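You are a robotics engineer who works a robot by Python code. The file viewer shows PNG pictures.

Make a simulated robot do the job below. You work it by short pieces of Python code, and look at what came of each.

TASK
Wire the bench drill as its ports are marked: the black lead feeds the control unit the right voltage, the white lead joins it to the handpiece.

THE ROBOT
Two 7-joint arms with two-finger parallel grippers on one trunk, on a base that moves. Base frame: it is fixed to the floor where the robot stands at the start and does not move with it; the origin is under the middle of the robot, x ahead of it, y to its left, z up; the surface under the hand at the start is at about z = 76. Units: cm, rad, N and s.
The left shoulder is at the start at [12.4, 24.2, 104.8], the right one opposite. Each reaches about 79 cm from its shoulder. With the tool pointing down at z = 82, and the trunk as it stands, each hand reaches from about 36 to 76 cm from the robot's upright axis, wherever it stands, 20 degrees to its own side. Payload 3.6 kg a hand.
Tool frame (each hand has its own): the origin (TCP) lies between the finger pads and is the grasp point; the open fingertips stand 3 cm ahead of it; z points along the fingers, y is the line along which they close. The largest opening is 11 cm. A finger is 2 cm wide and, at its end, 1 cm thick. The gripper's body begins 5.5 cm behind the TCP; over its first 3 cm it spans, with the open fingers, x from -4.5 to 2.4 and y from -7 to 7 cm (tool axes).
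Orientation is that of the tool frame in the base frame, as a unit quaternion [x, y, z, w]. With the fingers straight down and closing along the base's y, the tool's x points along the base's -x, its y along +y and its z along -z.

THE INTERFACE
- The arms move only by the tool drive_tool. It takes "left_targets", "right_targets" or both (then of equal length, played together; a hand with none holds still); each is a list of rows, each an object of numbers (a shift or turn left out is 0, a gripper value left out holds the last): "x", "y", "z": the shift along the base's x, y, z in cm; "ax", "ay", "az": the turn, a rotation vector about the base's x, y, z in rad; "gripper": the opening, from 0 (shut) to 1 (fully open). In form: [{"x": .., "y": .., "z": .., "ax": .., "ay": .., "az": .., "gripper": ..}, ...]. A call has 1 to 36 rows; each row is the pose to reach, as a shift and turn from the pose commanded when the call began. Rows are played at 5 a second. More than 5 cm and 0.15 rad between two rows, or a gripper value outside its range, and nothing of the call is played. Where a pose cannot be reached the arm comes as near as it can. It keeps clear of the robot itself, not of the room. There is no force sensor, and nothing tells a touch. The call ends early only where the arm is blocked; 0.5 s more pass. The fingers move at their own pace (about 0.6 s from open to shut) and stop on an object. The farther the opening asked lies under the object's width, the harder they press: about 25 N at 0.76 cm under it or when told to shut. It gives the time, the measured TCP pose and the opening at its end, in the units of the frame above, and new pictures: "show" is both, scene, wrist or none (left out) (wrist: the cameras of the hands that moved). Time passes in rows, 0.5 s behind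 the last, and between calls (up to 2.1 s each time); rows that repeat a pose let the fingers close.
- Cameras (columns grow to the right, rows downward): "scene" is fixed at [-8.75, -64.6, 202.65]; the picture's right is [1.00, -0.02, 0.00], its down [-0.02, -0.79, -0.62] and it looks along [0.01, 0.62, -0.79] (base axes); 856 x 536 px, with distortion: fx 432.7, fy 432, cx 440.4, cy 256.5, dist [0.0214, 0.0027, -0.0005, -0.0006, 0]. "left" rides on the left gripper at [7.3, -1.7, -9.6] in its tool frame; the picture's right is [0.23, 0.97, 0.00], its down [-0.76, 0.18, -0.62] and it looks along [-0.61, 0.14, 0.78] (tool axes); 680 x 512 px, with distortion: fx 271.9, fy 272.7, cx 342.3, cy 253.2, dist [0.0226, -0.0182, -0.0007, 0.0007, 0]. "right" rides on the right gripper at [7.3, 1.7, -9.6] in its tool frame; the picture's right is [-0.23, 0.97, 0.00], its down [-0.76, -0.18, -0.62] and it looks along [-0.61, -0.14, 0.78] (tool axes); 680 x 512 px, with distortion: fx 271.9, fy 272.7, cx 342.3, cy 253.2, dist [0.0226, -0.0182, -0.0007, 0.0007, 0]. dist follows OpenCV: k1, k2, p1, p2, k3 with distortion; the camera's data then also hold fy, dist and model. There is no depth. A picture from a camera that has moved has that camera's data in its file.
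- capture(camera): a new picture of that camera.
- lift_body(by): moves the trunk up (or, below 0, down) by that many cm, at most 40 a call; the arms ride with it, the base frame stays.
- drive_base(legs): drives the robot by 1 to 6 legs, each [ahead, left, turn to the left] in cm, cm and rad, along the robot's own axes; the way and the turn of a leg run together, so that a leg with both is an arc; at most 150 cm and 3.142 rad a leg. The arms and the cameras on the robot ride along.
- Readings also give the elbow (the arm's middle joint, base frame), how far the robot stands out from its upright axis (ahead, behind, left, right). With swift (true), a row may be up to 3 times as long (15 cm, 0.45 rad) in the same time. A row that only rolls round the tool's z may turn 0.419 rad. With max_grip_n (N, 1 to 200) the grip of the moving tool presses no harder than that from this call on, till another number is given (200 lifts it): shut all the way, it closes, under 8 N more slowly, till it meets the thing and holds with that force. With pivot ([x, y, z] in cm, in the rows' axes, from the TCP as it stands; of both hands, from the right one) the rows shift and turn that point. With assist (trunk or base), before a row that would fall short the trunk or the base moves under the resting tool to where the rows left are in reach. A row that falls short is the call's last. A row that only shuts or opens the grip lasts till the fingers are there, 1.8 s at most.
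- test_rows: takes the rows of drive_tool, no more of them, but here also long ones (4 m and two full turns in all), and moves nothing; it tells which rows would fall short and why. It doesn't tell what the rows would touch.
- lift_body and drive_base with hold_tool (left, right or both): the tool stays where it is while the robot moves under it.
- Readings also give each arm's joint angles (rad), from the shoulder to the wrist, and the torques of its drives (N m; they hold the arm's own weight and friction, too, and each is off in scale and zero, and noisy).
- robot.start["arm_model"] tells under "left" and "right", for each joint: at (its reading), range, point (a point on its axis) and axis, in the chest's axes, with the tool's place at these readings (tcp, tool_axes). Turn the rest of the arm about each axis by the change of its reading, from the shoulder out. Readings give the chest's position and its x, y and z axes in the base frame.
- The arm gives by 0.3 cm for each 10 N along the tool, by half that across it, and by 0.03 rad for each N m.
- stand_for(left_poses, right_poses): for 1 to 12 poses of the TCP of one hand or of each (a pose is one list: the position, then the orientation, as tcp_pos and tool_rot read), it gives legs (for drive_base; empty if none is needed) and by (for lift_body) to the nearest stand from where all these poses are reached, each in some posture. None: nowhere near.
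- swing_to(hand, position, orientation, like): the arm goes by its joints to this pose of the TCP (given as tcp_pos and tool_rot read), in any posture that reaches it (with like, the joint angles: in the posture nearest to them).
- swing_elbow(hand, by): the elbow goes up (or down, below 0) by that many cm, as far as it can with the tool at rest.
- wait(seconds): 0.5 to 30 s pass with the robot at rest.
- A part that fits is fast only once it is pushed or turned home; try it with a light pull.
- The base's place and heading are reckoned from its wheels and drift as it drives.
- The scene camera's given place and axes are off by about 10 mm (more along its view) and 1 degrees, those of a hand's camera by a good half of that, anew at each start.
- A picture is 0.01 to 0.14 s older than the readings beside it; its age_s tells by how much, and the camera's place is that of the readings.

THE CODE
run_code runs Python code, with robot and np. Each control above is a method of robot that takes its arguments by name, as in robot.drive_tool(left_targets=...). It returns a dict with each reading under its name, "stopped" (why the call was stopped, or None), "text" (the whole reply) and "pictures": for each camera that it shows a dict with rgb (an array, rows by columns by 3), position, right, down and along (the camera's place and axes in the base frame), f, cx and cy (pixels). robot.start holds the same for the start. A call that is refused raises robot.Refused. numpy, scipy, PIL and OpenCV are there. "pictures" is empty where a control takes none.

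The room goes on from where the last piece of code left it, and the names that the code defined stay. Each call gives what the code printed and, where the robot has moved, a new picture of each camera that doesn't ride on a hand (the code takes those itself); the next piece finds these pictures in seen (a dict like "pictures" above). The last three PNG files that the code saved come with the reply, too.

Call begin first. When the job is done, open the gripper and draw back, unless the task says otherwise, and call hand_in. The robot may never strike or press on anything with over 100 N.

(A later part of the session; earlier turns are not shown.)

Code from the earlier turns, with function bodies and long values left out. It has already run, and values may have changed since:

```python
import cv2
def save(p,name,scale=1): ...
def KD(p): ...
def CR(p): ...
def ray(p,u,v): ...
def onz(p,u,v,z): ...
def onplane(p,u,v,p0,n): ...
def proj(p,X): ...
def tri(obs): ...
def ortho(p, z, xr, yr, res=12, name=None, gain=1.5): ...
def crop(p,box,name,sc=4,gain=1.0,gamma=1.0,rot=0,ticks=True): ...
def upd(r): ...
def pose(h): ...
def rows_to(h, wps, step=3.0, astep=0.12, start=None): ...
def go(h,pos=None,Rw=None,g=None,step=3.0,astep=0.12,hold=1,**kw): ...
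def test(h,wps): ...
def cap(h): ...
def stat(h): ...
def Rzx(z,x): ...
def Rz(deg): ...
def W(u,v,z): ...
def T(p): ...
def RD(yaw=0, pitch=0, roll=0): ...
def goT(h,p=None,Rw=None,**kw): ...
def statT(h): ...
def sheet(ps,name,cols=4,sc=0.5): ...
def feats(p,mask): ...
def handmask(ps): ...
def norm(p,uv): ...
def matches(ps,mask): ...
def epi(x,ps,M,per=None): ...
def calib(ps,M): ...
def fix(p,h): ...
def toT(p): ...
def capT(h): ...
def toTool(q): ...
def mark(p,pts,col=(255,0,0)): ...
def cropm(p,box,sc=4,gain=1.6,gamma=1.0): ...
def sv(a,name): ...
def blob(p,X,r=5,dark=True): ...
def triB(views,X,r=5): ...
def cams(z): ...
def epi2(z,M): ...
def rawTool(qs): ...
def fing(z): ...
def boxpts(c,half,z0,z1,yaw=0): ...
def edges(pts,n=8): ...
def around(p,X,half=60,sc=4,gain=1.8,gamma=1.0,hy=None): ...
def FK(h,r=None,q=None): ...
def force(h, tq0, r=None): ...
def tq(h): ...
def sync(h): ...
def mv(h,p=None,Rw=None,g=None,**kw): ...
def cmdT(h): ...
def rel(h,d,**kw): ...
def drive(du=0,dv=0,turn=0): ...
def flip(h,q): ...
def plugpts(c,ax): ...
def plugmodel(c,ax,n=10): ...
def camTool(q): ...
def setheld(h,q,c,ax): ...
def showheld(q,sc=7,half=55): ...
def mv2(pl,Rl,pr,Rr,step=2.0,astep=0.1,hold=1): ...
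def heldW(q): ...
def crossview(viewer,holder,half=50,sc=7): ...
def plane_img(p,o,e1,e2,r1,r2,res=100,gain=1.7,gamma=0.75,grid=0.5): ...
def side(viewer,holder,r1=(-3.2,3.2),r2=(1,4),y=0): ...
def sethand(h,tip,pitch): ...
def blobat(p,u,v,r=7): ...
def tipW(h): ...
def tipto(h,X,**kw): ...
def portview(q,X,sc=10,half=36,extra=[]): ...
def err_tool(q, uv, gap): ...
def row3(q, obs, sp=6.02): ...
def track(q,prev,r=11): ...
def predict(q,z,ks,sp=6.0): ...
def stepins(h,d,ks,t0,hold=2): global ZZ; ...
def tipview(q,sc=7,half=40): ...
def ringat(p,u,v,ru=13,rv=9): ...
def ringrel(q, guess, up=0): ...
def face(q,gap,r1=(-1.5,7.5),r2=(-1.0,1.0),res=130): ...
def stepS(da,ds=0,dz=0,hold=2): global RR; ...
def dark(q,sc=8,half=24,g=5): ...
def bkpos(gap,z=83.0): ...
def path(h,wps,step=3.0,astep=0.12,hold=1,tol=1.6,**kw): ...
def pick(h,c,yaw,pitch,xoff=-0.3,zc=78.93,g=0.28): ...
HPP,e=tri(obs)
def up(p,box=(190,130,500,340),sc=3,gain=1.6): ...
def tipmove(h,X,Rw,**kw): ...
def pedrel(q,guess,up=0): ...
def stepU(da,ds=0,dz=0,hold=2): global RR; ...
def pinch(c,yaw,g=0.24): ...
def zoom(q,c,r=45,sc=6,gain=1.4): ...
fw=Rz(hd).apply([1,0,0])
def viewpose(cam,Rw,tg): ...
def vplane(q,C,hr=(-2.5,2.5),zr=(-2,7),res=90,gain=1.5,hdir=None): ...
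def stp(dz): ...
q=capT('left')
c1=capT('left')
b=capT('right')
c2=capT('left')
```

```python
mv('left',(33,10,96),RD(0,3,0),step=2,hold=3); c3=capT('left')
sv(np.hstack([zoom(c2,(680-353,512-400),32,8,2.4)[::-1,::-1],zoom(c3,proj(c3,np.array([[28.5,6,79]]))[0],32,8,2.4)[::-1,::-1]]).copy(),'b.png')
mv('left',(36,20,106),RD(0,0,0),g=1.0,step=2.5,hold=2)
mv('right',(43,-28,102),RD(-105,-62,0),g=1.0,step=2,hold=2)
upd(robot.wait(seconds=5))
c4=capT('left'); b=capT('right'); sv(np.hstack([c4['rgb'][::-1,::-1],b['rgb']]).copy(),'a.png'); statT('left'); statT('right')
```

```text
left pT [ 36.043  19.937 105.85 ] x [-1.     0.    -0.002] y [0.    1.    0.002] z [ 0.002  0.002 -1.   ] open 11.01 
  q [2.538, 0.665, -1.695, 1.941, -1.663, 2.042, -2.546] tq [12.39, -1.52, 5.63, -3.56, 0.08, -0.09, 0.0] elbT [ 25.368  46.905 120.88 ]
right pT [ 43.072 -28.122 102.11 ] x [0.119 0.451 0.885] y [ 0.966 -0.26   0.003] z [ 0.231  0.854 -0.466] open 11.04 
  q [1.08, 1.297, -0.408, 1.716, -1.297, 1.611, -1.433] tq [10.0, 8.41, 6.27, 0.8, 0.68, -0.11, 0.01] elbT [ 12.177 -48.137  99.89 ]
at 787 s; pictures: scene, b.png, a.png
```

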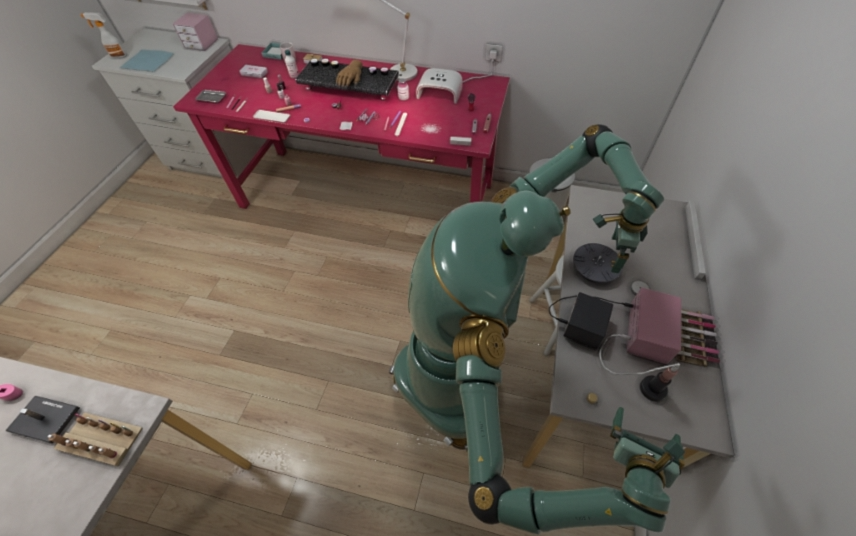

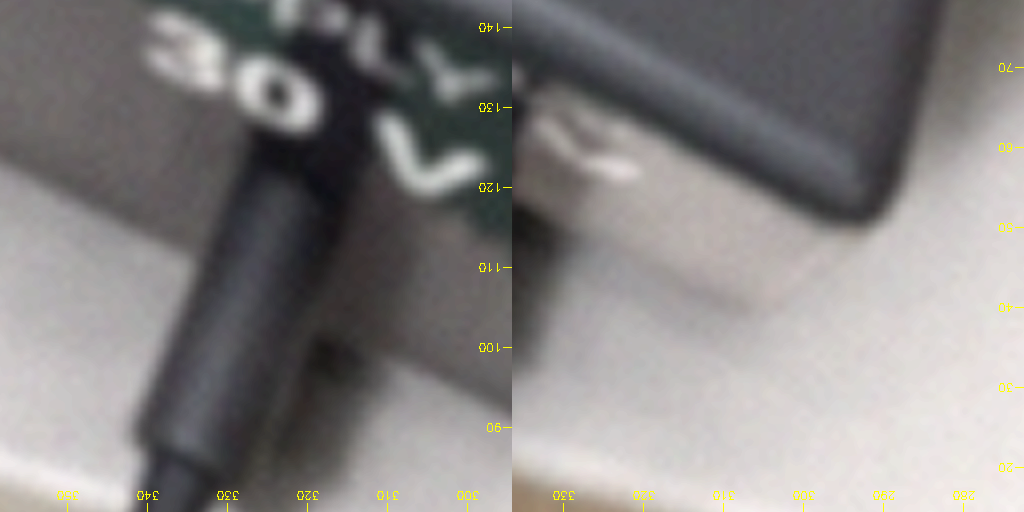

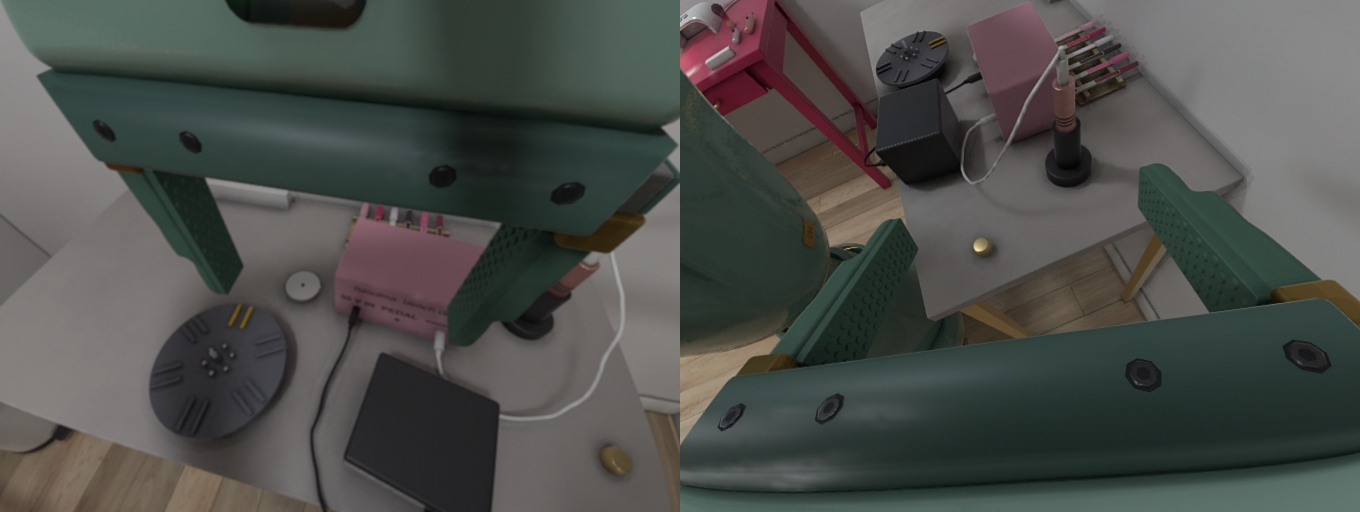

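Request:
hand_in()

```text
Handed in.
```

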